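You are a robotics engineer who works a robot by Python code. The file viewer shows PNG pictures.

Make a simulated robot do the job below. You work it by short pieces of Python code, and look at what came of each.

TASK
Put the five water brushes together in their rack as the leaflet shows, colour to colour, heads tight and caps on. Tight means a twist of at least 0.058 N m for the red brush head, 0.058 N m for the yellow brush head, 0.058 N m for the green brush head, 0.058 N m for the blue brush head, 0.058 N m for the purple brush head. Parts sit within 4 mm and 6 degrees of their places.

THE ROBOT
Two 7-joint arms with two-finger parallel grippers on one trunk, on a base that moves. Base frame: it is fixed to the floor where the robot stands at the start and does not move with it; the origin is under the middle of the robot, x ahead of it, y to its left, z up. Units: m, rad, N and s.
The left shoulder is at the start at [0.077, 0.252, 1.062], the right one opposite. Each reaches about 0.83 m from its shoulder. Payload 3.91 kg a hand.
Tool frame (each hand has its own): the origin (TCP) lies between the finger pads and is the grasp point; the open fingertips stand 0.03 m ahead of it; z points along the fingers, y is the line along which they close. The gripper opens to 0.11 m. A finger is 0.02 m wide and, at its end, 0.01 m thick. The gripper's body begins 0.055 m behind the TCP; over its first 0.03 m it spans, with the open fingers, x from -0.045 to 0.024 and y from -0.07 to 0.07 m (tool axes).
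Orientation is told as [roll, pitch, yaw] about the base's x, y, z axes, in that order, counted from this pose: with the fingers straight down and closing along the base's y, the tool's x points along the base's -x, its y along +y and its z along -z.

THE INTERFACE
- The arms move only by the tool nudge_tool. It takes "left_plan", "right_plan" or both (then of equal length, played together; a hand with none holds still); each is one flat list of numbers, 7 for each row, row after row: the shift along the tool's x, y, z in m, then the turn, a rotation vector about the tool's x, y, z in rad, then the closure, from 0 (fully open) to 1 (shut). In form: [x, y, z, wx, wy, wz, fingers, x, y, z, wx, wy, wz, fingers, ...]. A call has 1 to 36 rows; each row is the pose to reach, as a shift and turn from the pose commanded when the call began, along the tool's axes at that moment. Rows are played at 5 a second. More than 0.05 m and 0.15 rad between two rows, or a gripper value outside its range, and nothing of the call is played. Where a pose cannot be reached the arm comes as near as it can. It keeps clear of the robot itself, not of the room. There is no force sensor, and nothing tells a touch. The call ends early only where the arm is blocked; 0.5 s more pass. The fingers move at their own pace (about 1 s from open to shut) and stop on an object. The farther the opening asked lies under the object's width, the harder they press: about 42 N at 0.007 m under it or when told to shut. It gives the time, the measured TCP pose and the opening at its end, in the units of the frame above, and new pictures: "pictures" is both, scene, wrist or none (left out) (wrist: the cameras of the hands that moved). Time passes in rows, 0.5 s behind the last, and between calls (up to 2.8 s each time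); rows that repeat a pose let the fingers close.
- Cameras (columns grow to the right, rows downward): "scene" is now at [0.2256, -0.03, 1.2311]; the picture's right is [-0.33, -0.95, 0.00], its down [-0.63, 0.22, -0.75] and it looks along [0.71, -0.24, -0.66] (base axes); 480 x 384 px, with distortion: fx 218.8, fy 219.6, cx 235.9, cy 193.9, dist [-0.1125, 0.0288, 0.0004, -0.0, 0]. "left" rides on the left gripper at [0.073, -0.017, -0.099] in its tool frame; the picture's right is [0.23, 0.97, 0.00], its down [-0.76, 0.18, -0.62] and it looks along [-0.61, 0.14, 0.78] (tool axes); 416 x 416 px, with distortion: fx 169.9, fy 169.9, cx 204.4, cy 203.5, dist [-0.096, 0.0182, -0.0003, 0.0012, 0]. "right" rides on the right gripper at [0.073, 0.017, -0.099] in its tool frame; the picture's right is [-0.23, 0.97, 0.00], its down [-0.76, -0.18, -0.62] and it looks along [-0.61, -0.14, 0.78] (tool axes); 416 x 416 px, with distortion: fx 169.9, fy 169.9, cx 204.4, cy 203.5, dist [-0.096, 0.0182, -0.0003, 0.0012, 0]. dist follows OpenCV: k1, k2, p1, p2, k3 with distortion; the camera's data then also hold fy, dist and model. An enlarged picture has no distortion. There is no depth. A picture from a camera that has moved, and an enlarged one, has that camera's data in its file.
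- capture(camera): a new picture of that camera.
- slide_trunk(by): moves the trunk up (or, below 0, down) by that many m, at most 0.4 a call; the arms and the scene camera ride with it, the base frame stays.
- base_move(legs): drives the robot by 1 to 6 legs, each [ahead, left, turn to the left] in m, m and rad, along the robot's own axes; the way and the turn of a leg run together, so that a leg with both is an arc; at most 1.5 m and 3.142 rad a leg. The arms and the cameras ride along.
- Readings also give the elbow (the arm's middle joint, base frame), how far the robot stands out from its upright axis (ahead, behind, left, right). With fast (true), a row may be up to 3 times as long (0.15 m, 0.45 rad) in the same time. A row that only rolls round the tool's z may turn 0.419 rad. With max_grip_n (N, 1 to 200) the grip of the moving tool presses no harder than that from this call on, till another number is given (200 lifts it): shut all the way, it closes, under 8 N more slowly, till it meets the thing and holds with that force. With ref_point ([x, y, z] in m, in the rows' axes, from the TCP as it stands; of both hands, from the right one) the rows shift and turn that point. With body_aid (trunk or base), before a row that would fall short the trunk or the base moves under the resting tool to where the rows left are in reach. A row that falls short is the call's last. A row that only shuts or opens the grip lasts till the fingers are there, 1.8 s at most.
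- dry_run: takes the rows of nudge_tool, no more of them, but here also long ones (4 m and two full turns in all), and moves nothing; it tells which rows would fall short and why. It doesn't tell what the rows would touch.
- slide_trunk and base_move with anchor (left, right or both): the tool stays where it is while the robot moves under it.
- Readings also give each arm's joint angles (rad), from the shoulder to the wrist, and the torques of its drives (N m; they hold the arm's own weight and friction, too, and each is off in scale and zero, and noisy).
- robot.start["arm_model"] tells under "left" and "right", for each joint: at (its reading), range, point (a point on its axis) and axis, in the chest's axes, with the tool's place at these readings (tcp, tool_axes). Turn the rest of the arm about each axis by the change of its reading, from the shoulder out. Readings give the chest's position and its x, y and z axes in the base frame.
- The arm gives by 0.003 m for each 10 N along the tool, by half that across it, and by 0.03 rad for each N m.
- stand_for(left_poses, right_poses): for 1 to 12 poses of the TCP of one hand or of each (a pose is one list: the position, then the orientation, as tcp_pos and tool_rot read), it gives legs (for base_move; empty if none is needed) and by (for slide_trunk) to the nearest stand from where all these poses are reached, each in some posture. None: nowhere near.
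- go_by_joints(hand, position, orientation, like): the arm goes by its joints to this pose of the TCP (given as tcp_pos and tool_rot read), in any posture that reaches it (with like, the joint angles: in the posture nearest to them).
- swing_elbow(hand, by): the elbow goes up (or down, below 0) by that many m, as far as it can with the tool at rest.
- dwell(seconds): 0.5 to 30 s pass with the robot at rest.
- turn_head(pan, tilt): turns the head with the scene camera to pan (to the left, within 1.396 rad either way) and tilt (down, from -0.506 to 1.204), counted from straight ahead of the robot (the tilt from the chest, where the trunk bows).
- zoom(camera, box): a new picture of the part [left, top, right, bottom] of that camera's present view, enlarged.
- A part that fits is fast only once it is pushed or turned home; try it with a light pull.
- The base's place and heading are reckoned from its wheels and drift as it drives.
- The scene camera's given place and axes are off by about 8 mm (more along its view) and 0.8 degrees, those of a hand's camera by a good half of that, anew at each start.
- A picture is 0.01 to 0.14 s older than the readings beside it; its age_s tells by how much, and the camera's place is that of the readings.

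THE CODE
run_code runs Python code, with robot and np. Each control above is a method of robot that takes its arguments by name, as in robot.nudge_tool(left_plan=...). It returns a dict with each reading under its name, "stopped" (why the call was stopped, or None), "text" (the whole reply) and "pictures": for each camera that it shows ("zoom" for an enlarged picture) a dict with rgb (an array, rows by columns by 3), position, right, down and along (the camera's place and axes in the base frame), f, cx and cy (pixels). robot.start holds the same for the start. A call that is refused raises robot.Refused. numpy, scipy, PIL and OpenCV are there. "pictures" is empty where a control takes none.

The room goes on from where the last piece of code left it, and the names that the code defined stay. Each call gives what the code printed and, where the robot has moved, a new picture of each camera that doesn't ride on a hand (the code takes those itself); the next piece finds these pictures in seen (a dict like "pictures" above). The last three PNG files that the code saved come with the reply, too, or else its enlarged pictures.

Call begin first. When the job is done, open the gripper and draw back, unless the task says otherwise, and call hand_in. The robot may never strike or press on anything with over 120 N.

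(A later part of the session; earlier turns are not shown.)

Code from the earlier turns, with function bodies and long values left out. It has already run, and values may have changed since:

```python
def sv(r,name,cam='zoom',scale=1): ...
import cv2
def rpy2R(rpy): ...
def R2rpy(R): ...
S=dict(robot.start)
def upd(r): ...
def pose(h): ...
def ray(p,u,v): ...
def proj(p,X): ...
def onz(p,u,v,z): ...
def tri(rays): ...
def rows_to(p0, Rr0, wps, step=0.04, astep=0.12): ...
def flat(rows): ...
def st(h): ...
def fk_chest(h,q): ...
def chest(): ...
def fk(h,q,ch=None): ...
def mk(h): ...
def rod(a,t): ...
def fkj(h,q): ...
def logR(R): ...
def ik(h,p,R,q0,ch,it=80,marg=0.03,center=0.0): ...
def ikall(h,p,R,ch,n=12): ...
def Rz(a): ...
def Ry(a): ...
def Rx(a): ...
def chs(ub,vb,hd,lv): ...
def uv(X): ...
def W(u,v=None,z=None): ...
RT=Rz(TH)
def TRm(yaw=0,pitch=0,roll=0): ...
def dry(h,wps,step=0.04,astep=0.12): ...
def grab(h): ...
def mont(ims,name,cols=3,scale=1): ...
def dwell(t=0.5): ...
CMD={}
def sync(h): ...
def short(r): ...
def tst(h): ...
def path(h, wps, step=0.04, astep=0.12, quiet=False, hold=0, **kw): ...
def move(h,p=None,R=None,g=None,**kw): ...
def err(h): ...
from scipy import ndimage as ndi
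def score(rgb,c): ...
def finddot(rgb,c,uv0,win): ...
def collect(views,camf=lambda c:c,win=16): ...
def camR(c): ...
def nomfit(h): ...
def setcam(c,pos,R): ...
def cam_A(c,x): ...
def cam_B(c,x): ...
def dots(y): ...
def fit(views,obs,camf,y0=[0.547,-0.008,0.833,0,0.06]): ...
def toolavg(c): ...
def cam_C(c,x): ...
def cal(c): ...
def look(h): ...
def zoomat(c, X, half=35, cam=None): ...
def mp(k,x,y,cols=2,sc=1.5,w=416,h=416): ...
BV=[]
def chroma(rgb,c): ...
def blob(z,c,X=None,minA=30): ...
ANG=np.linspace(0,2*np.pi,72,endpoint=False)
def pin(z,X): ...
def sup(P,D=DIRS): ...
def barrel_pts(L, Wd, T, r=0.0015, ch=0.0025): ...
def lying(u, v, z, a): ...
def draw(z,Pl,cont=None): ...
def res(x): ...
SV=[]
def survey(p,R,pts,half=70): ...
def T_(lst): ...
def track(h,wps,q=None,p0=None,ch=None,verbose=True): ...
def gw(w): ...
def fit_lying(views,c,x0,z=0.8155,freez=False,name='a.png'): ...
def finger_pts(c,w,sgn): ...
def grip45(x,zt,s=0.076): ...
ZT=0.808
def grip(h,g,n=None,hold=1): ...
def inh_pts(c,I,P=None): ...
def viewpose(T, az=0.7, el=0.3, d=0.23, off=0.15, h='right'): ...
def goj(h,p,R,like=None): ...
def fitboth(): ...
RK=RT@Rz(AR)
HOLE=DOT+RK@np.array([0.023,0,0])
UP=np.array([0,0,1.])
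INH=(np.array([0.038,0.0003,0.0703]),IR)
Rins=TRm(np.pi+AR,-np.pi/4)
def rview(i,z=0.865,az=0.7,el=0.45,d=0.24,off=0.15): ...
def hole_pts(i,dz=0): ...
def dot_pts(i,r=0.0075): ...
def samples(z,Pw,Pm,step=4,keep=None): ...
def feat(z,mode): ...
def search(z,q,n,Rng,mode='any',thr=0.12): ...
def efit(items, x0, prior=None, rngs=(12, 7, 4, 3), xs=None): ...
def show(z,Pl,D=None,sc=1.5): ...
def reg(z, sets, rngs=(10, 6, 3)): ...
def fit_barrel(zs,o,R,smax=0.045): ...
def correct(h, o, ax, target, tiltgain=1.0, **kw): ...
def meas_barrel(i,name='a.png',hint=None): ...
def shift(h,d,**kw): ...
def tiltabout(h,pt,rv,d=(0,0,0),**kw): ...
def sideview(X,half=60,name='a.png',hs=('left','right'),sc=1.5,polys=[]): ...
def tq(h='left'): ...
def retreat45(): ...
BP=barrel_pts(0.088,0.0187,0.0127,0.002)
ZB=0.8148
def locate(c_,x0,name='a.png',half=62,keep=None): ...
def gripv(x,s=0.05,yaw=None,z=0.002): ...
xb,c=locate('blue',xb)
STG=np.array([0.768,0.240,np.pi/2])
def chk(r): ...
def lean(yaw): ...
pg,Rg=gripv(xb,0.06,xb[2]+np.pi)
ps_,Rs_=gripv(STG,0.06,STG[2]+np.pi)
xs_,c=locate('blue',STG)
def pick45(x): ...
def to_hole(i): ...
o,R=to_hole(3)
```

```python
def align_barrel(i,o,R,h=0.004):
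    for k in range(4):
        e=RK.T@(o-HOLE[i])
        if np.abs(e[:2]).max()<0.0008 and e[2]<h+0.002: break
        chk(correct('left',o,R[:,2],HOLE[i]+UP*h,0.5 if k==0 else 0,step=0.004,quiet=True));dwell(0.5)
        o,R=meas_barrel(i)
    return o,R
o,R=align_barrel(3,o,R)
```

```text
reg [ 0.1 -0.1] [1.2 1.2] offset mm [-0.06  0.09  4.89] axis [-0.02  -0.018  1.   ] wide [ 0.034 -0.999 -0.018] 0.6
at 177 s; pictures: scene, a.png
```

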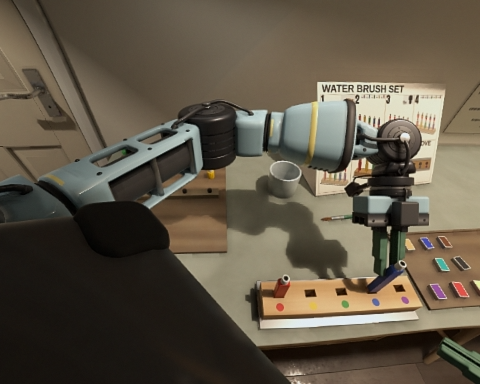

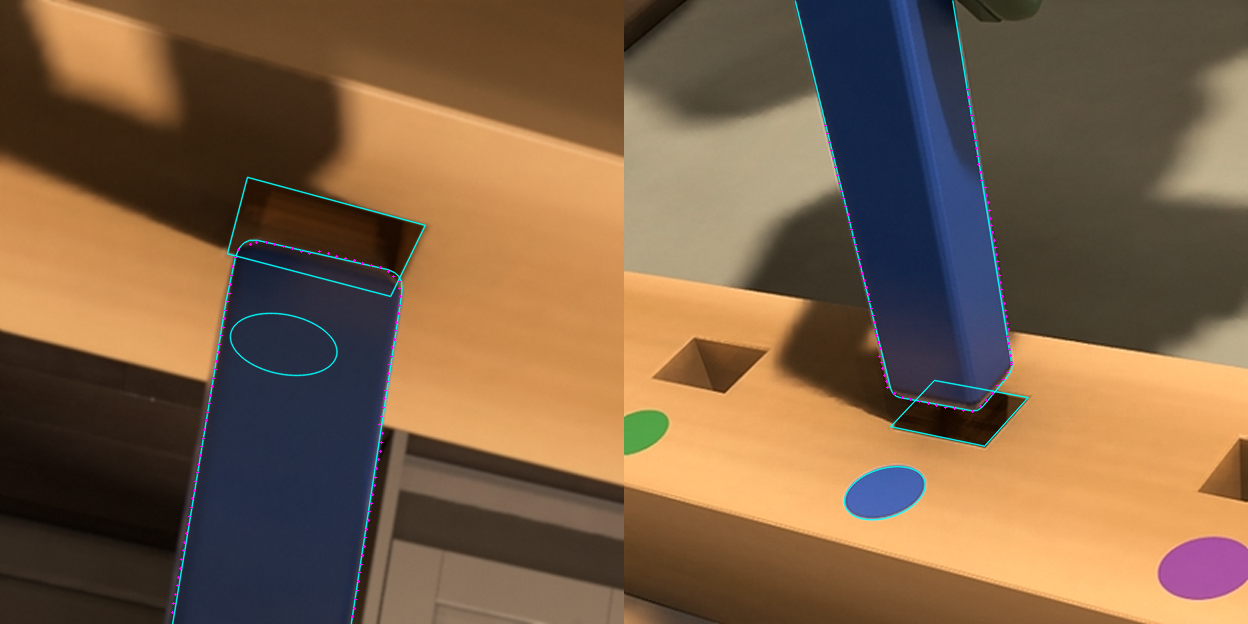

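```python
def force(t0,h='left',t=None):
    c,C=chest();p,R,J,_=fkj(h,np.array(S[h+'_joint angles']));w=1/np.array([.6,.45,.3,.2,.1,.15,.06])
    A=(J[:3].T@C.T)*w[:,None];return -RK.T@np.linalg.lstsq(A,((tq(h) if t is None else t)-t0)*w,rcond=None)[0]
def insert_barrel(i,o):
    h0=(o-HOLE[i])[2];z0=CMD['left'][0][2]-h0
    def to(d,step=0.002): p=CMD['left'][0].copy();p[2]=z0-d;chk(move('left',p,step=step,quiet=True))
    to(-0.002);t0=tq();e0=err('left')[0]
    for d in(0.002,0.006,0.014,0.022,0.028,0.030,0.032,0.0335):
        to(d);F=force(t0);e=err('left')[0]-e0;print(d,'F',F.round(1),'e',e.round(1))
        if F[2]>5 or e[2]>2.6:
            if d<0.027: print('early contact');return False
            break
    grip('left',gw(0.032));return True
if insert_barrel(3,o):
    retreat45()
zs=sideview(HOLE[3]+UP*0.04,60,hs=('right',),polys=[dot_pts(3,0.007),BP@(RK@np.array([[0,1,0],[-1,0,0],[0,0,1.]])).T+HOLE[3]-UP*0.03])
```

```text
0.002 F [-0.3  1.1  0.2] e [ 0.1 -0.9  1.3]
0.006 F [-1.1  0.8 -1. ] e [-1.4 -1.3 -0.3]
0.014 F [-0.5  0.4 -0.3] e [-0.2 -0.1  0.3]
0.022 F [-0.1  0.7  0.2] e [-1.3 -0.9 -0.2]
0.028 F [-0.   0.9  0.2] e [-2.2 -0.5  0.6]
0.03 F [0.2 0.8 0.3] e [-1.7 -1.6  0.7]
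0.032 F [0.2 0.6 3.1] e [-0.8 -1.7  1.4]
0.0335 F [ 0.5 -0.1  6.5] e [-0.6 -1.6  2.8]
width 0.0319
left uvz [ 0.6219 -0.1984  0.9971] rpy [-0.009 -0.783 -3.126] w 0.0319 q [2.114, 0.318, -1.391, 1.196, -0.859, 1.614, 1.77]
at 187 s; pictures: scene, a.png
```

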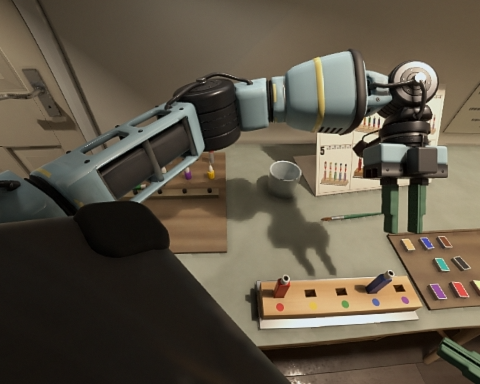

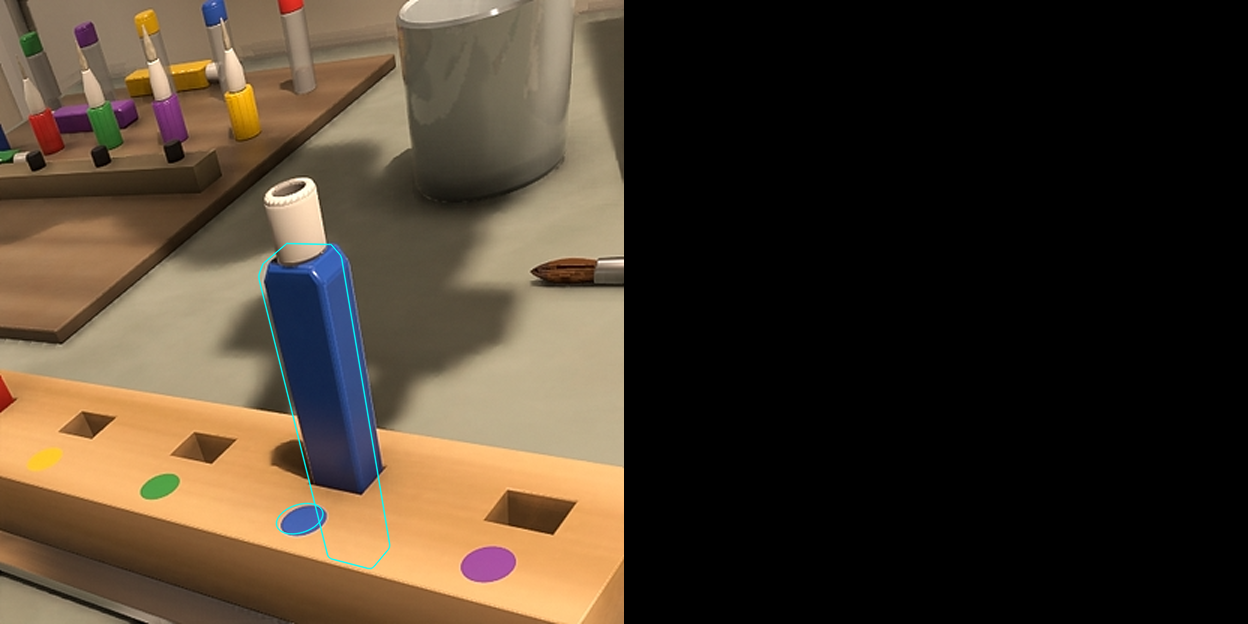

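```python
chk(path('left',[(W(0.72,0.08,1.0),TRm(2.2,0)),(W(0.87,0.41,0.95),TRm(1.57,0)),(W(0.885,0.41,0.925),TRm(1.57,0))]));dwell(0.5)
xg,c=locate('green',[0.868,0.41,-1.57],half=80)
z=zoomat(c,W(0.87,0.37,0.815),80)
mont([c['im']],'a.png',1)
print(uv(S['left_elbow']))
```

```text
left uvz [0.8859 0.4109 0.9262] rpy [ 0.004 -0.003  1.565] w 0.0319 q [2.112, 1.972, -1.484, 1.864, -1.546, 1.665, -0.883] 
green bottom u,v,heading,z [ 0.8541  0.4167 -1.4363  0.8148] rms 1.61
green edge fit [ 0.8547  0.4164 -1.4451] 0.47
[0.6317 0.5832 1.0884]
at 192 s; pictures: scene, a.png
```

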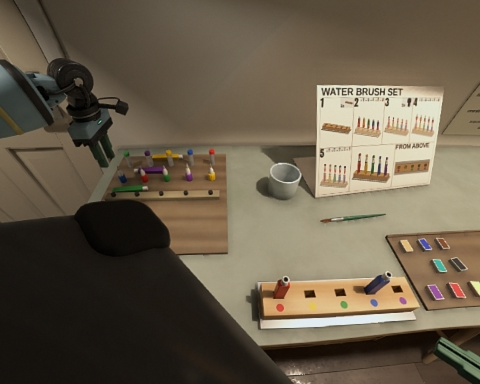

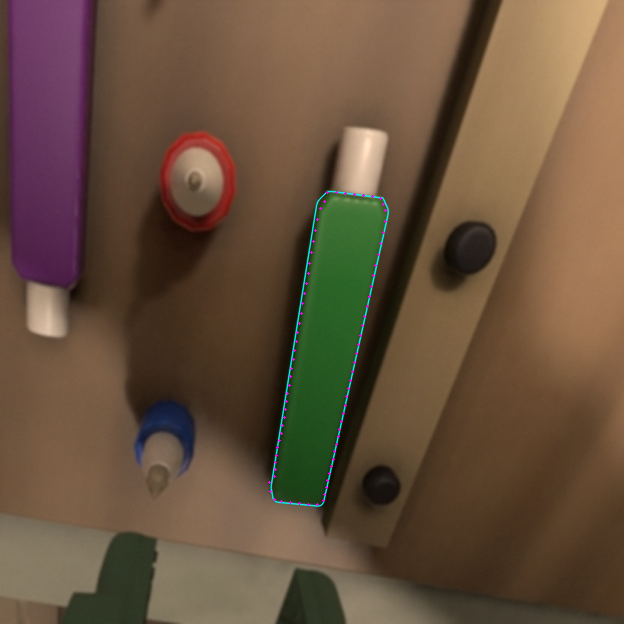

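```python
chk(move('left',W(0.865,0.425,0.915),TRm(1.57,0)));dwell(0.5)
xg2,c=locate('green',xg,half=55,name=None)
z=zoomat(c,W(0.86,0.35,0.815),45);zG=z
mont([c['im'],show(z,[])],'a.png',2);print(uv(z['position']))
```

```text
left uvz [0.8658 0.4252 0.9166] rpy [ 0.002 -0.003  1.567] w 0.0319 q [2.096, 2.049, -1.504, 1.93, -1.548, 1.627, -0.892] 
green bottom u,v,heading,z [ 0.8543  0.4175 -1.4412  0.8148] rms 1.87
green edge fit [ 0.8546  0.4173 -1.4471] 0.5
[0.8825 0.3506 1.0108]
at 193 s; pictures: scene, a.png
```

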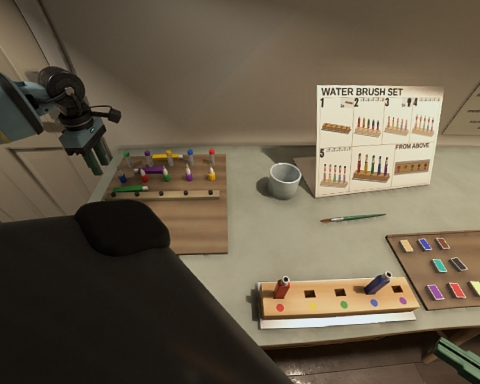

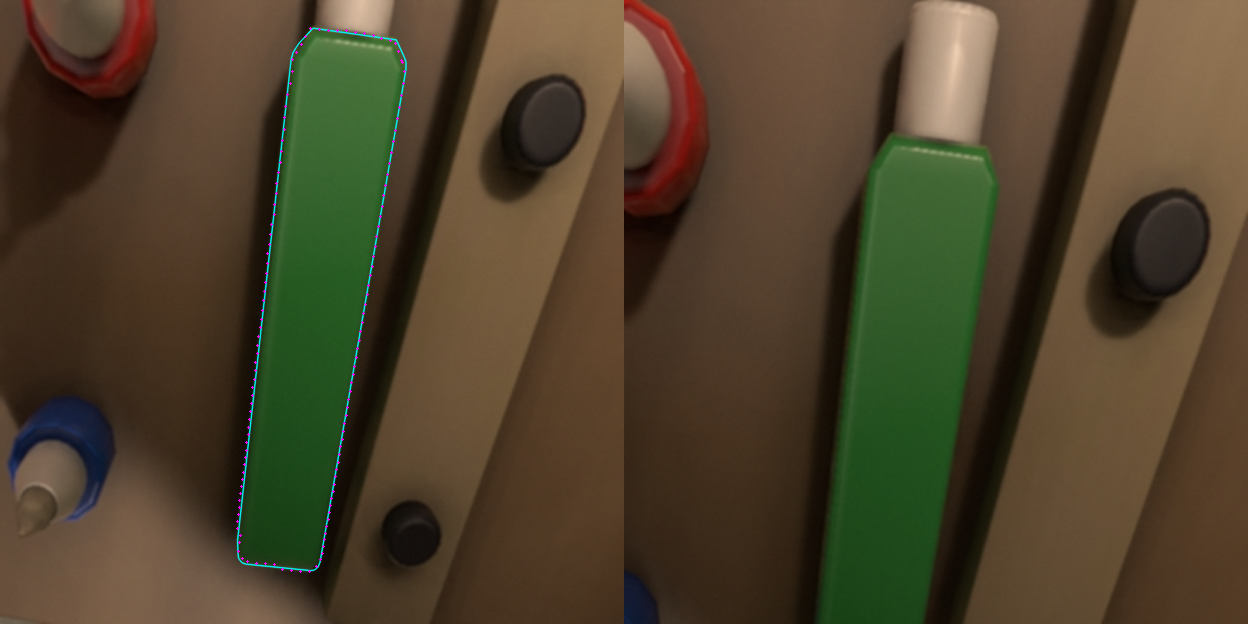

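```python
o,R=lying(xg2[0],xg2[1],ZB,xg2[2])
for zt in(0.820,0.823):
    for q in((1136,0),(1075,225),(963,620),(1247,190),(1103,620)):
        X=onz(zG,*mp(1,*q),zt);print(zt,q,uv(X),'barrel frame',(R.T@(X-o)*1000).round(1))
print('bar foot',uv(onz(zG,*mp(1,1114,0),0.8085)),uv(onz(zG,*mp(1,1058,200),0.8085)))
print('plug top',[uv(onz(zG,*mp(1,1167,240),zz)) for zz in(0.828,0.832)])
print('red head edge',uv(onz(zG,*mp(1,708,140),0.83)),R.T@(onz(zG,*mp(1,708,140),0.83)-o))
Z2=[BV[0]]
zs=[SV[3]['zs'][0],SV[4]['zs'][1]]
print(uv(tri([ray(zG,*mp(1,1167,240)),ray(SV[0],306,38),ray(SV[4],584-416,461-270)])[0]))
```

```text
0.82 (1136, 0) [0.8448 0.3117 0.82  ] barrel frame [-22.8   5.2 103.6]
0.82 (1075, 225) [0.8437 0.334  0.82  ] barrel frame [-21.1   5.2  81.3]
0.82 (963, 620) [0.842  0.3876 0.82  ] barrel frame [-16.3   5.2  27.9]
0.82 (1247, 190) [0.8215 0.3251 0.82  ] barrel frame [-44.3   5.2  87.4]
0.82 (1103, 620) [0.8178 0.3821 0.82  ] barrel frame [-41.    5.2  30.4]
0.823 (1136, 0) [0.8454 0.3123 0.823 ] barrel frame [-22.1   8.2 103.1]
0.823 (1075, 225) [0.8444 0.3343 0.823 ] barrel frame [-20.5   8.2  81.1]
0.823 (963, 620) [0.8426 0.387  0.823 ] barrel frame [-15.7   8.2  28.6]
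0.823 (1247, 190) [0.8225 0.3255 0.823 ] barrel frame [-43.3   8.2  87.1]
0.823 (1103, 620) [0.8188 0.3816 0.823 ] barrel frame [-40.    8.2  31. ]
bar foot [0.8455 0.31   0.8085] [0.845  0.3309 0.8085]
plug top [array([0.8323, 0.3333, 0.828 ]), array([0.8334, 0.3337, 0.832 ])]
red head edge [0.8961 0.3377 0.83  ] [0.0313 0.0152 0.0841]
[0.8322 0.3335 0.8274]
at 193 s; pictures: none, as the robot has not moved
```

```python
def fingers(c,w=None):
    w=w or S['left_grip_width'];out=[]
    for sg in(1,-1): out.append(np.array([[x,sg*y,z] for x in(-.01,.01) for y in(w/2,w/2+0.01) for z in(0.01,0.03)])@c['tR'].T+c['tp'])
    return out
xg=xg2;pg,Rg=gripv(xg,0.0995,xg[2]+np.pi,0.002)
chk(path('left',[(pg+UP*0.075,Rg,gw(0.018))],quiet=True));chk(move('left',pg+UP*0.022,Rg,step=0.015));dwell(0.5)
c=look('left');z=zoomat(c,c['tp']+c['tR']@[0,0,0.035],45)
P=BP@R.T+o
nk=np.array([[0.006*np.cos(t),0.006*np.sin(t),s_] for t in ANG[::2] for s_ in(0.088,0.102)])
x,m,D=efit([(z,nk,lambda x,P:P@R.T+o+W(x[0],x[1],0),'bright',None)],[0,0],rngs=(10,5,3));print(x,m)
print('neck in tool',c['tR'].T@(o+R[:,2]*0.0995+W(x[0],x[1],0)-c['tp']))
mont([show(z,[nk@R.T+o+W(x[0],x[1],0)]+fingers(c),D)],'a.png',1)
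```

```text
left uvz [0.8683 0.3197 0.8632] rpy [ 0.004 -0.003  1.69 ] w 0.0177 q [1.988, 1.82, -1.576, 2.005, -1.593, 1.45, -0.466] 
[0.0005 0.0021] 0.7701365953768371
neck in tool [-0.001   0.001   0.0483]
at 196 s; pictures: scene, a.png
```

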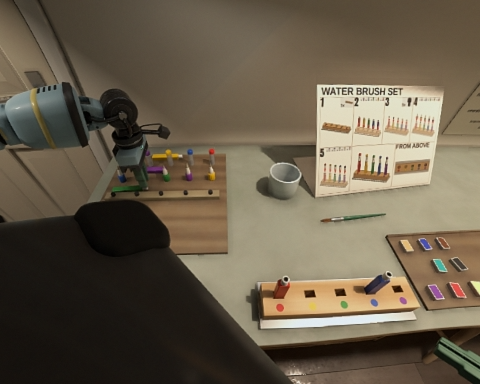

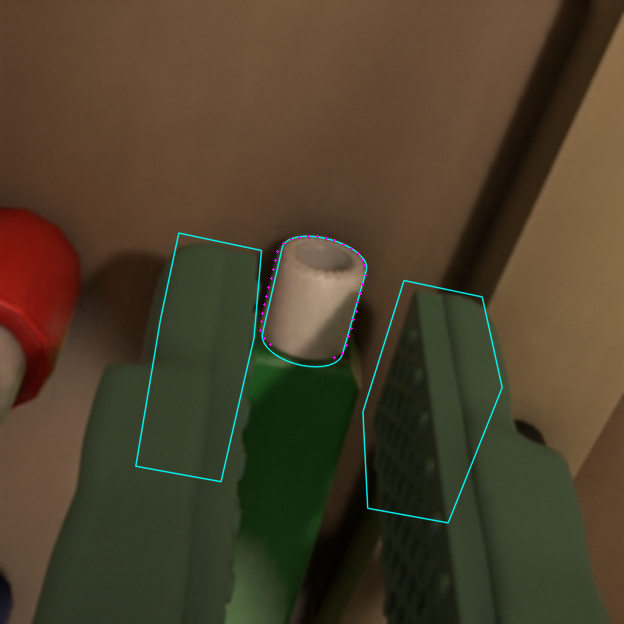

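```python
def descend(dz,step=0.004,Fmax=3.0,first=0.002,lat=(0,0),verbose=True):
    # lower the commanded pose by dz, stop at contact
    chk(shift('left',[lat[0],lat[1],-first],quiet=True));t0=tq();done=first;log=[]
    while done<dz-1e-6:
        d=min(step,dz-done);chk(shift('left',[0,0,-d],step=0.002,quiet=True));done+=d;F=force(t0);log.append((round(done*1000,1),F.round(1).tolist()))
        if F[2]>Fmax: break
    if verbose: print(log)
    return done,F
done,F=descend(0.023,lat=(-0.0004,0));tst('left')
if done>0.0205:
    grip('left',1.0,25)
    c=look('left');za=zoomat(c,c['tp']+c['tR']@[-0.01,0,0.025],60)
    chk(shift('left',[0.001,0,0.02],step=0.007))
    c=look('left');zb=zoomat(c,c['tp']+c['tR']@[-0.01,0,0.025],60)
    mont([show(za,[]),show(zb,[])],'a.png',2)
```

```text
[(6.0, [0.4, 0.7, 1.3]), (10.0, [0.4, 0.3, 1.1]), (14.0, [0.7, 0.6, 0.7]), (18.0, [0.1, 0.6, 2.2]), (22.0, [0.2, 0.3, 1.8]), (23.0, [0.2, 0.3, 1.6])]
left uvz [0.8663 0.3191 0.8409] rpy [ 0.004 -0.003  1.69 ] w 0.0177 q [1.995, 1.813, -1.651, 2.0, -1.625, 1.388, -0.461] 
width 0.0108
left uvz [0.8679 0.3203 0.8613] rpy [ 0.004 -0.001  1.69 ] w 0.0108 q [2.007, 1.822, -1.597, 2.005, -1.599, 1.449, -0.466]
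at 203 s; pictures: scene, a.png
```

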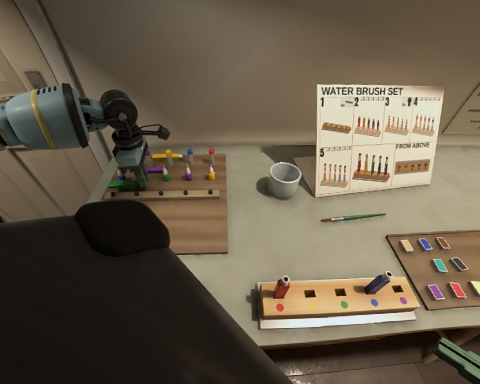

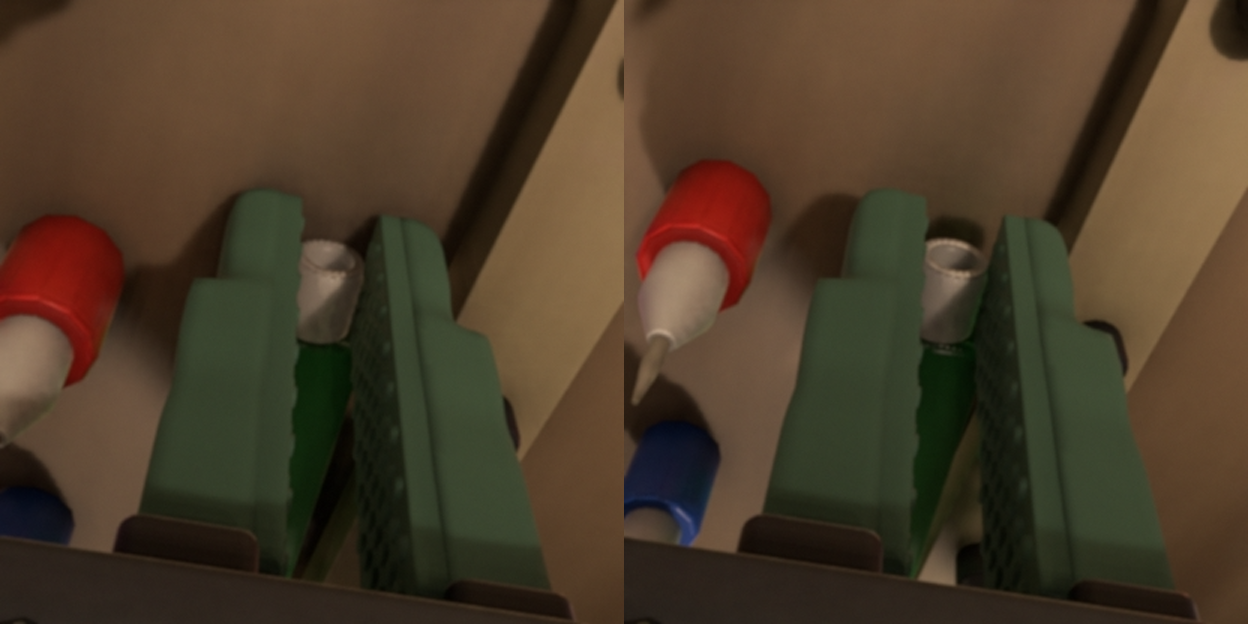

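```python
chk(shift('left',[0,0,0.065],step=0.02,quiet=True))
ps_,Rs_=gripv(STG,0.0995,STG[2]+np.pi)
chk(path('left',[(W(0.80,0.32,0.925),TRm(2.4,0)),(W(0.78,0.33,0.92),TRm(3.6,0)),(ps_+UP*0.07,Rs_),(ps_+UP*0.015,Rs_)],step=0.02,astep=0.1))
c=look('left');za=zoomat(c,c['tp']+c['tR']@[-0.02,0,0.025],70)
zb=zoomat(look('right'),c['tp']+c['tR']@[-0.04,0,0.025],34)
mont([show(za,[]),show(zb,[])],'a.png',2)
```

```text
left uvz [0.7692 0.3426 0.8572] rpy [-0.005  0.003 -1.571] w 0.0108 q [2.054, 2.063, -1.714, 2.353, -1.684, 1.429, 2.667]
at 212 s; pictures: scene, a.png
```

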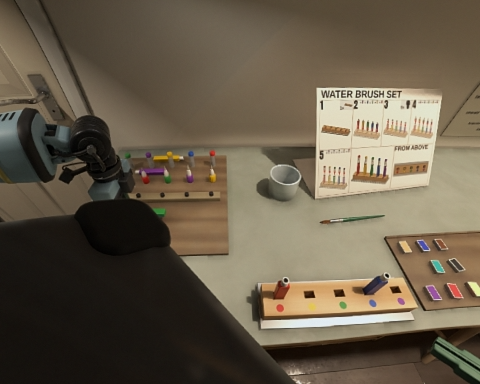

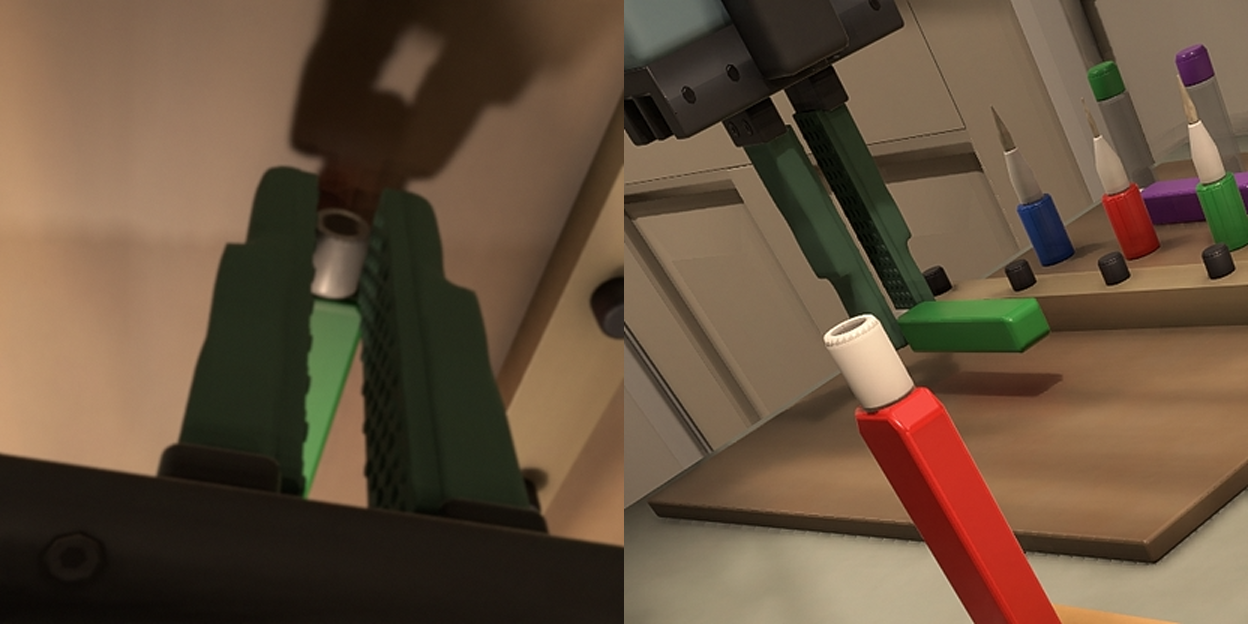

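```python
def setdown(ps_,Rs_,turn=True):
    done,F=descend(0.016,Fmax=2.5,verbose=True);tst('left')
    grip('left',gw(0.034))
    p=CMD['left'][0]
    w=[(p+UP*0.065,None)]+([(W(0.778,0.32,0.915),TRm(3.1,0))] if turn else [])+[(W(0.785,0.33,0.905),TRm(1.57,0.1))]
    chk(path('left',w,quiet=True));dwell(0.5)
setdown(ps_,Rs_)
xs_,c=locate('green',STG,'b.png')
assert np.abs(xs_-STG).max()<0.06
pick45(xs_)
o,R=to_hole(2)
```

```text
[(6.0, [0.5, 0.3, -1.6]), (10.0, [0.5, 0.6, -1.0]), (14.0, [-0.2, 0.2, -0.1]), (16.0, [0.4, 0.1, -1.1])]
left uvz [0.7672 0.3395 0.8418] rpy [-0.003  0.003 -1.569] w 0.0108 q [2.032, 2.047, -1.761, 2.342, -1.723, 1.375, 2.677] 
width 0.0341
green bottom u,v,heading,z [0.7669 0.2418 1.568  0.8148] rms 1.58
green edge fit [0.767  0.2415 1.5703] 0.66
pre err [-0.1944  0.6985  0.6479]
(array([0.5, 2.4, 1.9]), array([ 0.4, -2.8, -4.5])) [-5.84 -4.91  8.13  3.56  0.21 -0.62 -0.04]
width 0.018
left uvz [ 0.5871 -0.1369  0.9676] rpy [-0.007 -0.789 -3.127] w 0.018 q [1.929, 0.499, -1.37, 1.583, -0.953, 1.456, 1.88] 
elbow [0.7803 0.1662 1.0684]
(array([-1.4,  0.7,  1.2]), array([ 5. , -1.3, -1.2]))
reg [ 0.  -0.2] [1.1 0.3] offset mm [-2.42 -0.29 10.43] axis [0.007 0.002 1.   ] wide [-0.023 -1.     0.003] 0.54
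at 237 s; pictures: scene, b.png, a.png
```

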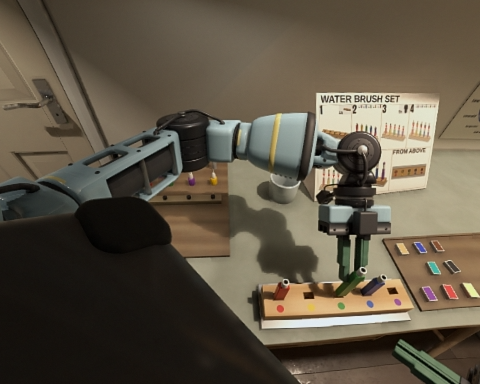

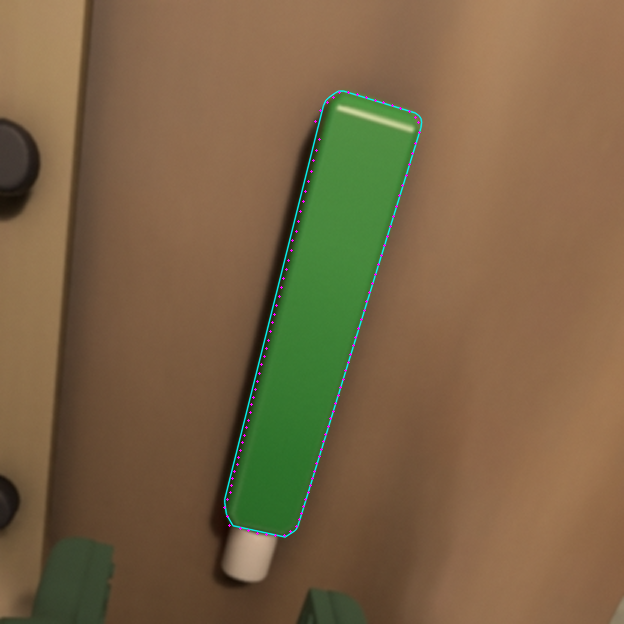

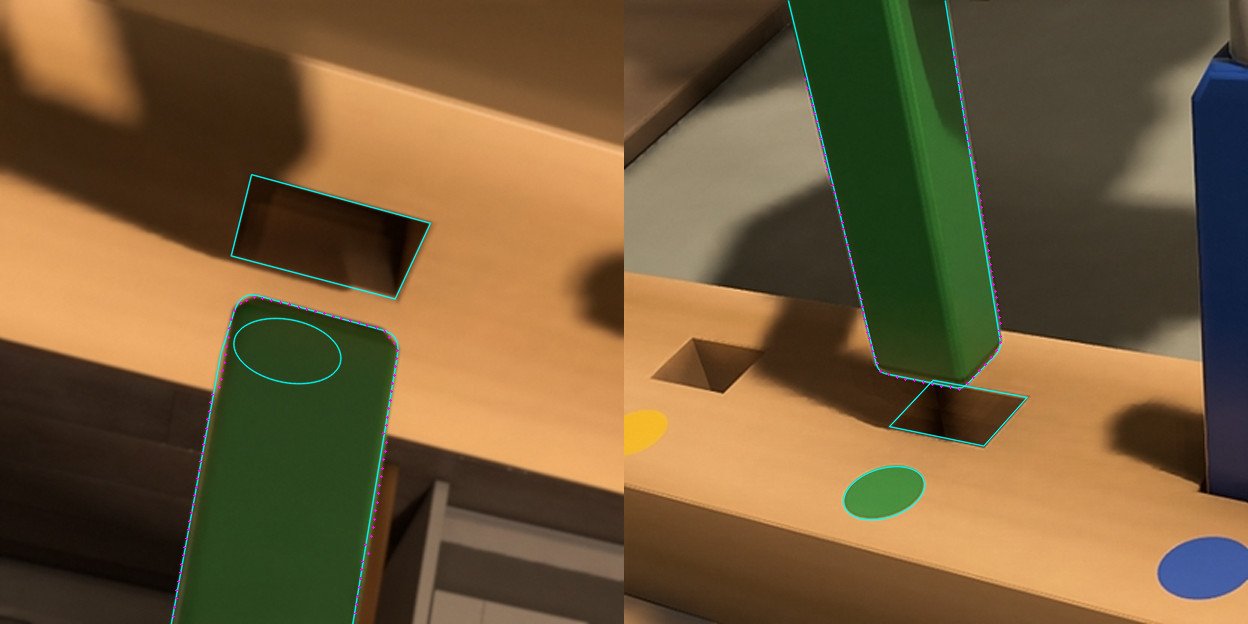

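```python
def align_barrel(i,o,R,h=0.004):
    for k in range(4):
        e=RK.T@(o-HOLE[i])
        if np.abs(e[:2]).max()<0.0008 and e[2]<h+0.002: return o,R
        chk(correct('left',o,R[:,2],HOLE[i]+UP*h,0,step=0.004,quiet=True));dwell(0.5)
        o,R=meas_barrel(i,None)
    assert np.abs((RK.T@(o-HOLE[i]))[:2]).max()<0.0012
    return o,R
o,R=align_barrel(2,o,R)
assert insert_barrel(2,o)
retreat45()
z1=zoomat(look('right'),HOLE[2]+UP*0.04,60)
chk(path('left',[(W(0.72,0.08,1.0),TRm(2.2,0)),(W(0.93,0.385,0.96),TRm(1.57,0)),(W(0.932,0.385,0.925),TRm(1.57,0))]));dwell(0.5)
xp,c=locate('purple',[0.948,0.28,1.57],None,half=80);cP=c;zP=zoomat(c,W(0.948,0.31,0.815),80)
mont([show(z1,[]),c['im']],'a.png',2);print(uv(S['left_elbow']),S['chest position'])
```

```text
reg [ 0.6 -0.5] [1.1 0.3] offset mm [0.51 0.56 3.67] axis [-0.009 -0.005  1.   ] wide [ 0.061 -0.998 -0.004] 0.31
0.002 F [0.7 0.5 0.9] e [ 0.  -0.9 -0.6]
0.006 F [ 0.7 -0.1  0.8] e [-0.8 -0.7 -0.4]
0.014 F [-0.2 -0.4  0.5] e [-0.8 -0.9  0.9]
0.022 F [ 0.4 -1.1  0.7] e [ 1.6 -0.8  0.1]
0.028 F [ 0.1 -1.   0. ] e [ 0.7 -0.5  0.2]
0.03 F [-1.4 -1.7  0.4] e [ 0.1 -0.3  1.6]
0.032 F [0.5 0.  6.2] e [ 0.1 -0.3  3.5]
width 0.0318
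left uvz [ 0.6221 -0.1365  0.9946] rpy [-0.004 -0.79  -3.128] w 0.0318 q [1.969, 0.506, -1.333, 1.48, -0.915, 1.56, 1.831] 
left uvz [0.9329 0.3875 0.9273] rpy [ 0.005 -0.003  1.569] w 0.0318 q [1.883, 1.815, -1.381, 1.689, -1.525, 1.564, -0.895] 
purple bottom u,v,heading,z [0.9492 0.2815 1.593  0.8148] rms 0.85
purple edge fit [0.9493 0.2813 1.5961] 0.37
[0.6752 0.555  1.1174] [0.3013, 0.0626, 1.1121]
at 252 s; pictures: scene, a.png
```

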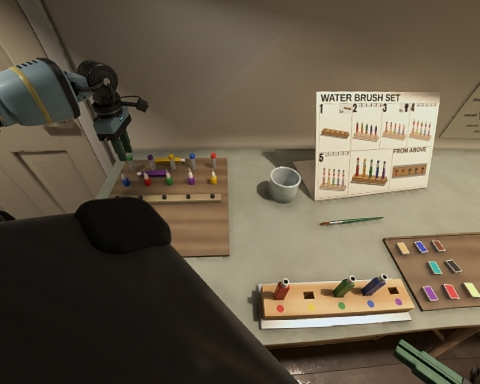

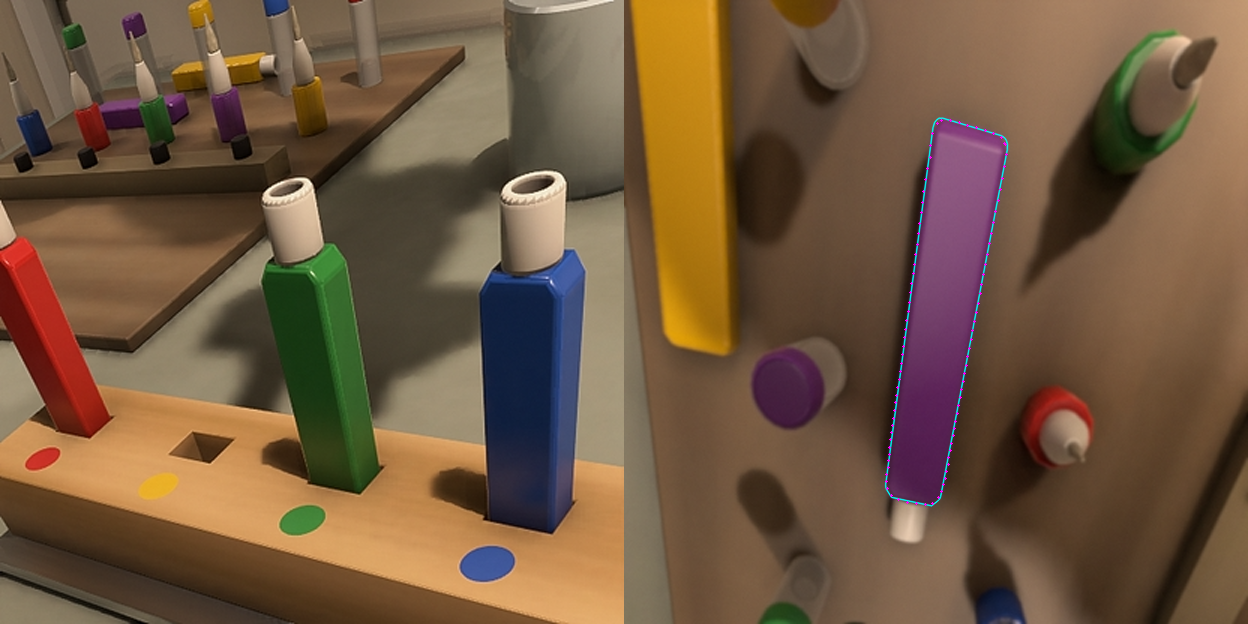

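```python
def pickv(x,s,yaw,w=0.028):
    pg,Rg=gripv(x,s,yaw,0.002)
    chk(path('left',[(pg+UP*0.085,Rg,gw(w))],quiet=True));dwell(0.5)
    c=look('left');e=c['tp']-CMD['left'][0];print('pre err',uv(e)*1000);e=np.clip(e,-0.002,0.002)
    chk(move('left',pg-e+UP*0.02,Rg,step=0.012,quiet=True))
    done,F=descend(0.020,step=0.006);tst('left');assert done>0.018
    grip('left',1.0,22);assert 0.016<S['left_grip_width']<0.020
    c=look('left');za=zoomat(c,c['tp']+c['tR']@[0,0,0.025],75)
    chk(shift('left',[0,0,0.09],step=0.015));return za
za=pickv(xp,0.024,xp[2])
ps_,Rs_=gripv(STG,0.024,STG[2])
chk(path('left',[(ps_+W(0.03,0,0.085),Rs_),(ps_+UP*0.015,Rs_)],step=0.025))
c=look('left');zb=zoomat(c,c['tp']+c['tR']@[-0.02,0,0.025],70)
mont([show(za,[]),show(zb,[])],'a.png',2)
```

```text
pre err [ 1.6549  0.4677 -0.124 ]
[(8.0, [0.0, -0.1, 1.7]), (14.0, [0.5, -0.1, -0.3]), (20.0, [0.3, -0.1, 0.4])]
left uvz [0.9475 0.306  0.8404] rpy [ 0.003 -0.004  1.593] w 0.028 q [1.71, 1.6, -1.422, 1.641, -1.576, 1.349, -0.705] 
width 0.018
left uvz [0.9473 0.3046 0.9314] rpy [ 0.003 -0.003  1.593] w 0.018 q [1.799, 1.623, -1.246, 1.665, -1.553, 1.614, -0.703] 
left uvz [0.7682 0.2656 0.8567] rpy [ 0.002 -0.009  1.567] w 0.0181 q [1.648, 1.806, -1.375, 2.361, -1.67, 1.339, -0.197]
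at 263 s; pictures: scene, a.png
```

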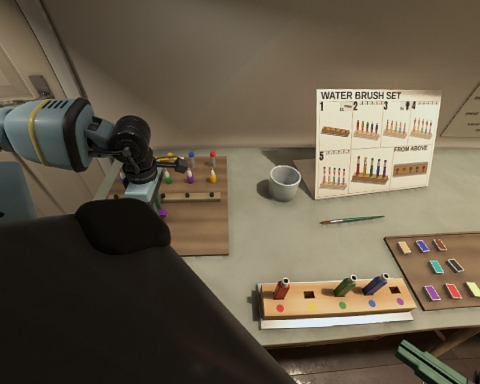

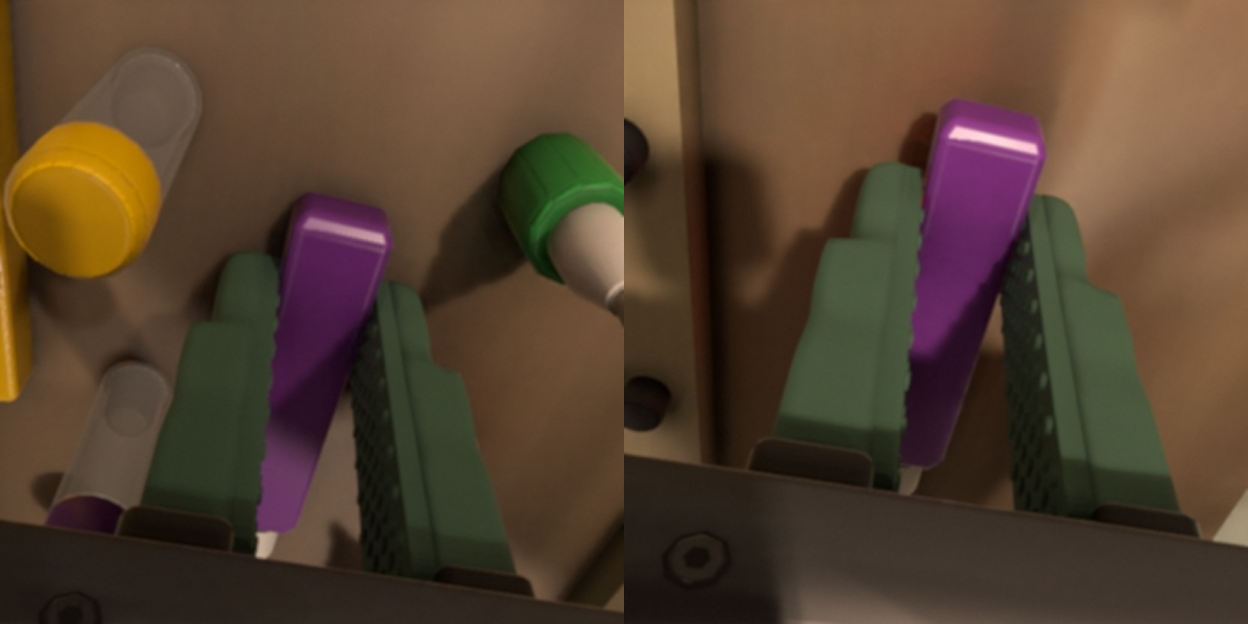

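```python
setdown(ps_,Rs_,turn=False)
xs_,c=locate('purple',STG,None)
assert np.abs(xs_-STG).max()<0.06
pick45(xs_)
o,R=to_hole(4)
```

```text
[(6.0, [1.0, -0.2, -1.5]), (10.0, [0.4, -0.2, -0.3]), (14.0, [1.2, -0.2, -0.5]), (16.0, [1.2, -0.9, -2.0])]
left uvz [0.7682 0.266  0.84  ] rpy [ 0.002 -0.008  1.567] w 0.0181 q [1.616, 1.796, -1.408, 2.351, -1.714, 1.29, -0.19] 
width 0.0341
purple bottom u,v,heading,z [0.7669 0.2422 1.5579 0.8148] rms 1.01
purple edge fit [0.7669 0.2417 1.5629] 0.87
pre err [-0.5377 -1.0356  1.2346]
(array([-1. , -0.6,  2.2]), array([7.4, 2.1, 4. ])) [-4.98 -1.34  8.66  3.07  0.25 -0.46 -0.01]
width 0.018
left uvz [ 0.5846 -0.2569  0.967 ] rpy [ 0.002 -0.788 -3.136] w 0.018 q [1.974, 0.089, -1.365, 0.925, -0.988, 1.597, 1.672] 
elbow [0.7033 0.0534 1.082 ]
(array([-2. ,  0.8,  0.3]), array([ 6.4,  0.7, -4.6]))
reg [-0.1  0.3] [1.  0.7] offset mm [-2.96 -0.67  9.3 ] axis [0.002 0.005 1.   ] wide [-0.009 -1.     0.005] 0.59
at 284 s; pictures: scene, a.png
```

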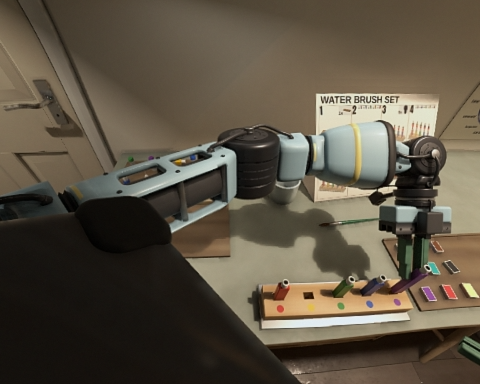

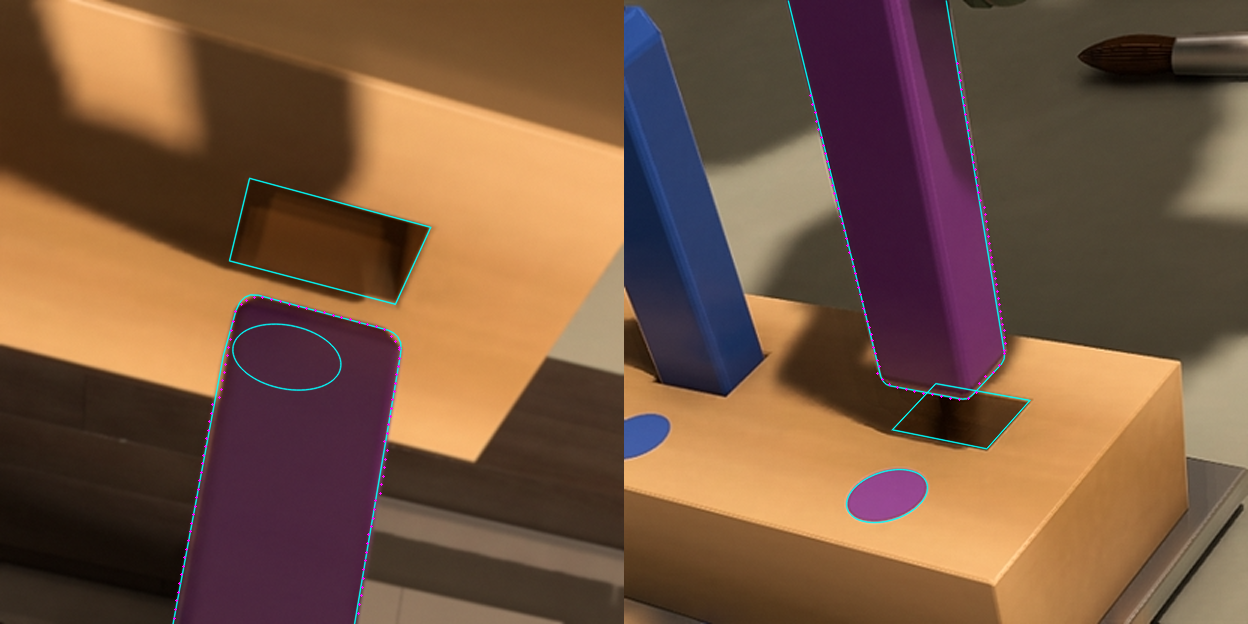

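```python
o,R=align_barrel(4,o,R)
assert insert_barrel(4,o)
retreat45()
z1=zoomat(look('right'),HOLE[4]+UP*0.04,60)
chk(path('left',[(W(0.72,0.08,1.0),TRm(2.2,0)),(W(0.95,0.35,0.97),TRm(1.57,0)),(W(1.005,0.36,0.93),TRm(1.57,0))]));dwell(0.5)
xy,c=locate('yellow',[1.019,0.345,-1.57],None,half=80)
mont([show(z1,[]),c['im']],'a.png',2);print(uv(S['left_elbow']),S['chest position'])
```

```text
reg [ 0.3 -0.6] [1.  0.7] offset mm [0.33 0.35 3.86] axis [0.    0.002 1.   ] wide [-0.021 -1.     0.002] 0.56
0.002 F [-0.9 -3.4  0.6] e [-1.6  0.1 -0.1]
0.006 F [-0.8 -1.8  0.4] e [ 0.5 -0.2  0.9]
0.014 F [-1.1 -1.3  0.9] e [ 0.5  0.2 -0.9]
0.022 F [-0.2 -0.8 -0. ] e [-0.7  0.4 -0.1]
0.028 F [0.2 0.3 1.2] e [-1.3 -0.7  0.3]
0.03 F [ 0.4 -1.2  2.6] e [-0.3 -0.9  1.1]
0.032 F [1.2 0.2 7.1] e [-0.2 -0.9  3. ]
width 0.0319
left uvz [ 0.6211 -0.2564  0.9971] rpy [-0.004 -0.783 -3.132] w 0.0319 q [2.033, 0.065, -1.347, 0.766, -0.974, 1.714, 1.602] 
left uvz [1.0063 0.3606 0.9331] rpy [ 0.009 -0.002  1.567] w 0.0319 q [1.826, 1.574, -1.255, 1.344, -1.581, 1.634, -1.004] 
yellow bottom u,v,heading,z [ 1.0165  0.3423 -1.5125  0.8148] rms 7.15
yellow edge fit [ 1.0163  0.3415 -1.5254] 0.52
[0.7322 0.5029 1.1069] [0.2996, 0.0629, 1.1135]
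at 299 s; pictures: scene, a.png
```

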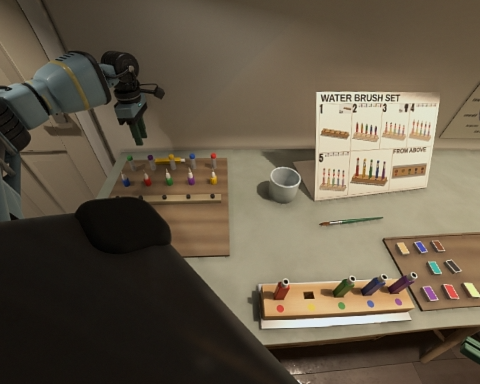

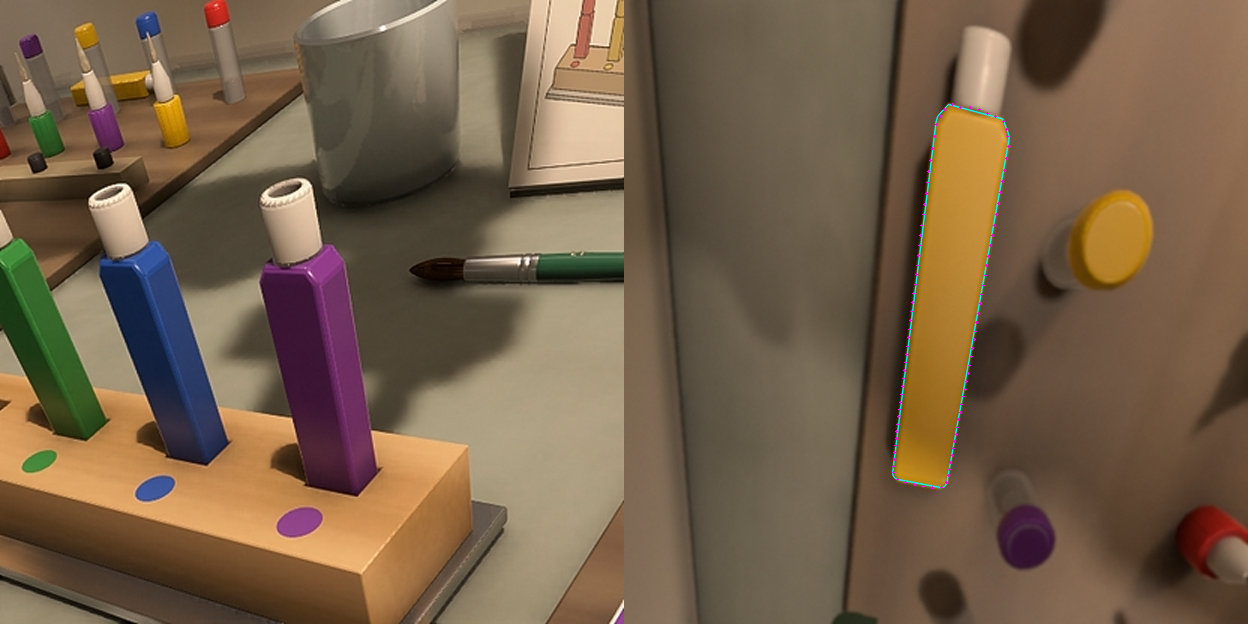

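```python
o_,R_=lying(xy[0],xy[1],ZB,xy[2]);z=zoomat(c,o_+R_[:,2]*0.044,80)
mont([show(z,[]),cv2.resize(c['rgb'],None,fx=1.5,fy=1.5)],'a.png',2)
im=z['rgb'].astype(float).sum(2)
for row in(100,200,300,400):
    col=np.argmin(ndi.gaussian_filter1d(im[row-3:row+4].mean(0),1.5)[5:90])+5;print(row,col,uv(onz(z,col,row,0.802)))
```

```text
100 22 [1.1027 0.2748 0.802 ]
200 30 [1.1015 0.3076 0.802 ]
300 39 [1.0995 0.3501 0.802 ]
400 47 [1.0972 0.4079 0.802 ]
at 299 s; pictures: a.png
```

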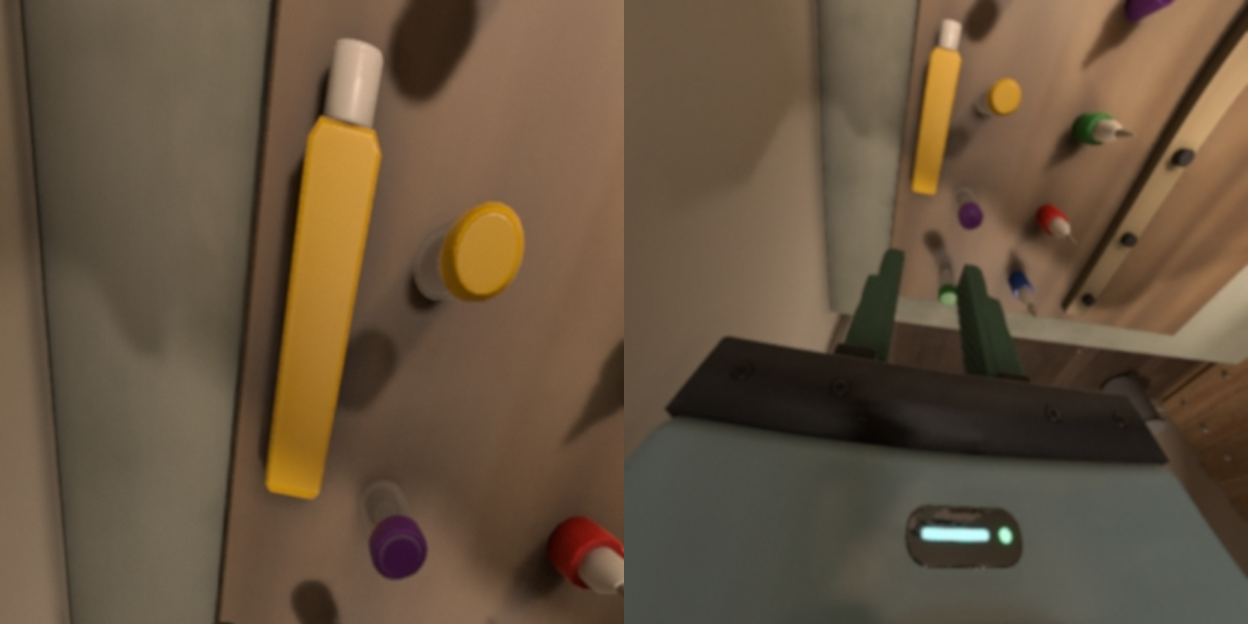

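```python
pg,Rg=gripv(xy,0.035,xy[2]+np.pi,0.0028);Ln=RT@Ry(-0.06)@RT.T
tipc=pg+Rg[:,2]*0.025;Rg=Ln@Rg;pg=tipc-Rg[:,2]*0.025
chk(path('left',[(pg+UP*0.085+W(-0.008,0,0),Rg,gw(0.028))]));t0=tq()
chk(move('left',pg+UP*0.085,Rg,step=0.003,quiet=True));dwell(0.5);print(force(t0))
c=look('left');e=c['tp']-CMD['left'][0];print('pre err',uv(e)*1000);e=np.clip(e,-0.002,0.002)
chk(move('left',pg-e+UP*0.02,Rg,step=0.012));print(force(t0))
c=look('left');za=zoomat(c,c['tp']+c['tR']@[0,0,0.035],75)
zb=zoomat(look('right'),c['tp']+UP*0.08,50)
mont([show(za,[BP@R_.T+o_]),show(zb,[])],'a.png',2)
```

```text
left uvz [1.01   0.3073 0.9286] rpy [-0.058 -0.004  1.615] w 0.0279 q [1.817, 1.501, -1.236, 1.414, -1.644, 1.593, -0.819] 
[ 0.6232 -0.1919 -0.6331]
pre err [1.7537 0.3813 1.6359]
left uvz [1.0158 0.3075 0.8603] rpy [-0.058 -0.003  1.615] w 0.0279 q [1.688, 1.475, -1.29, 1.37, -1.627, 1.408, -0.831] 
[ 0.1214 -1.3864  0.38  ]
at 302 s; pictures: scene, a.png
```

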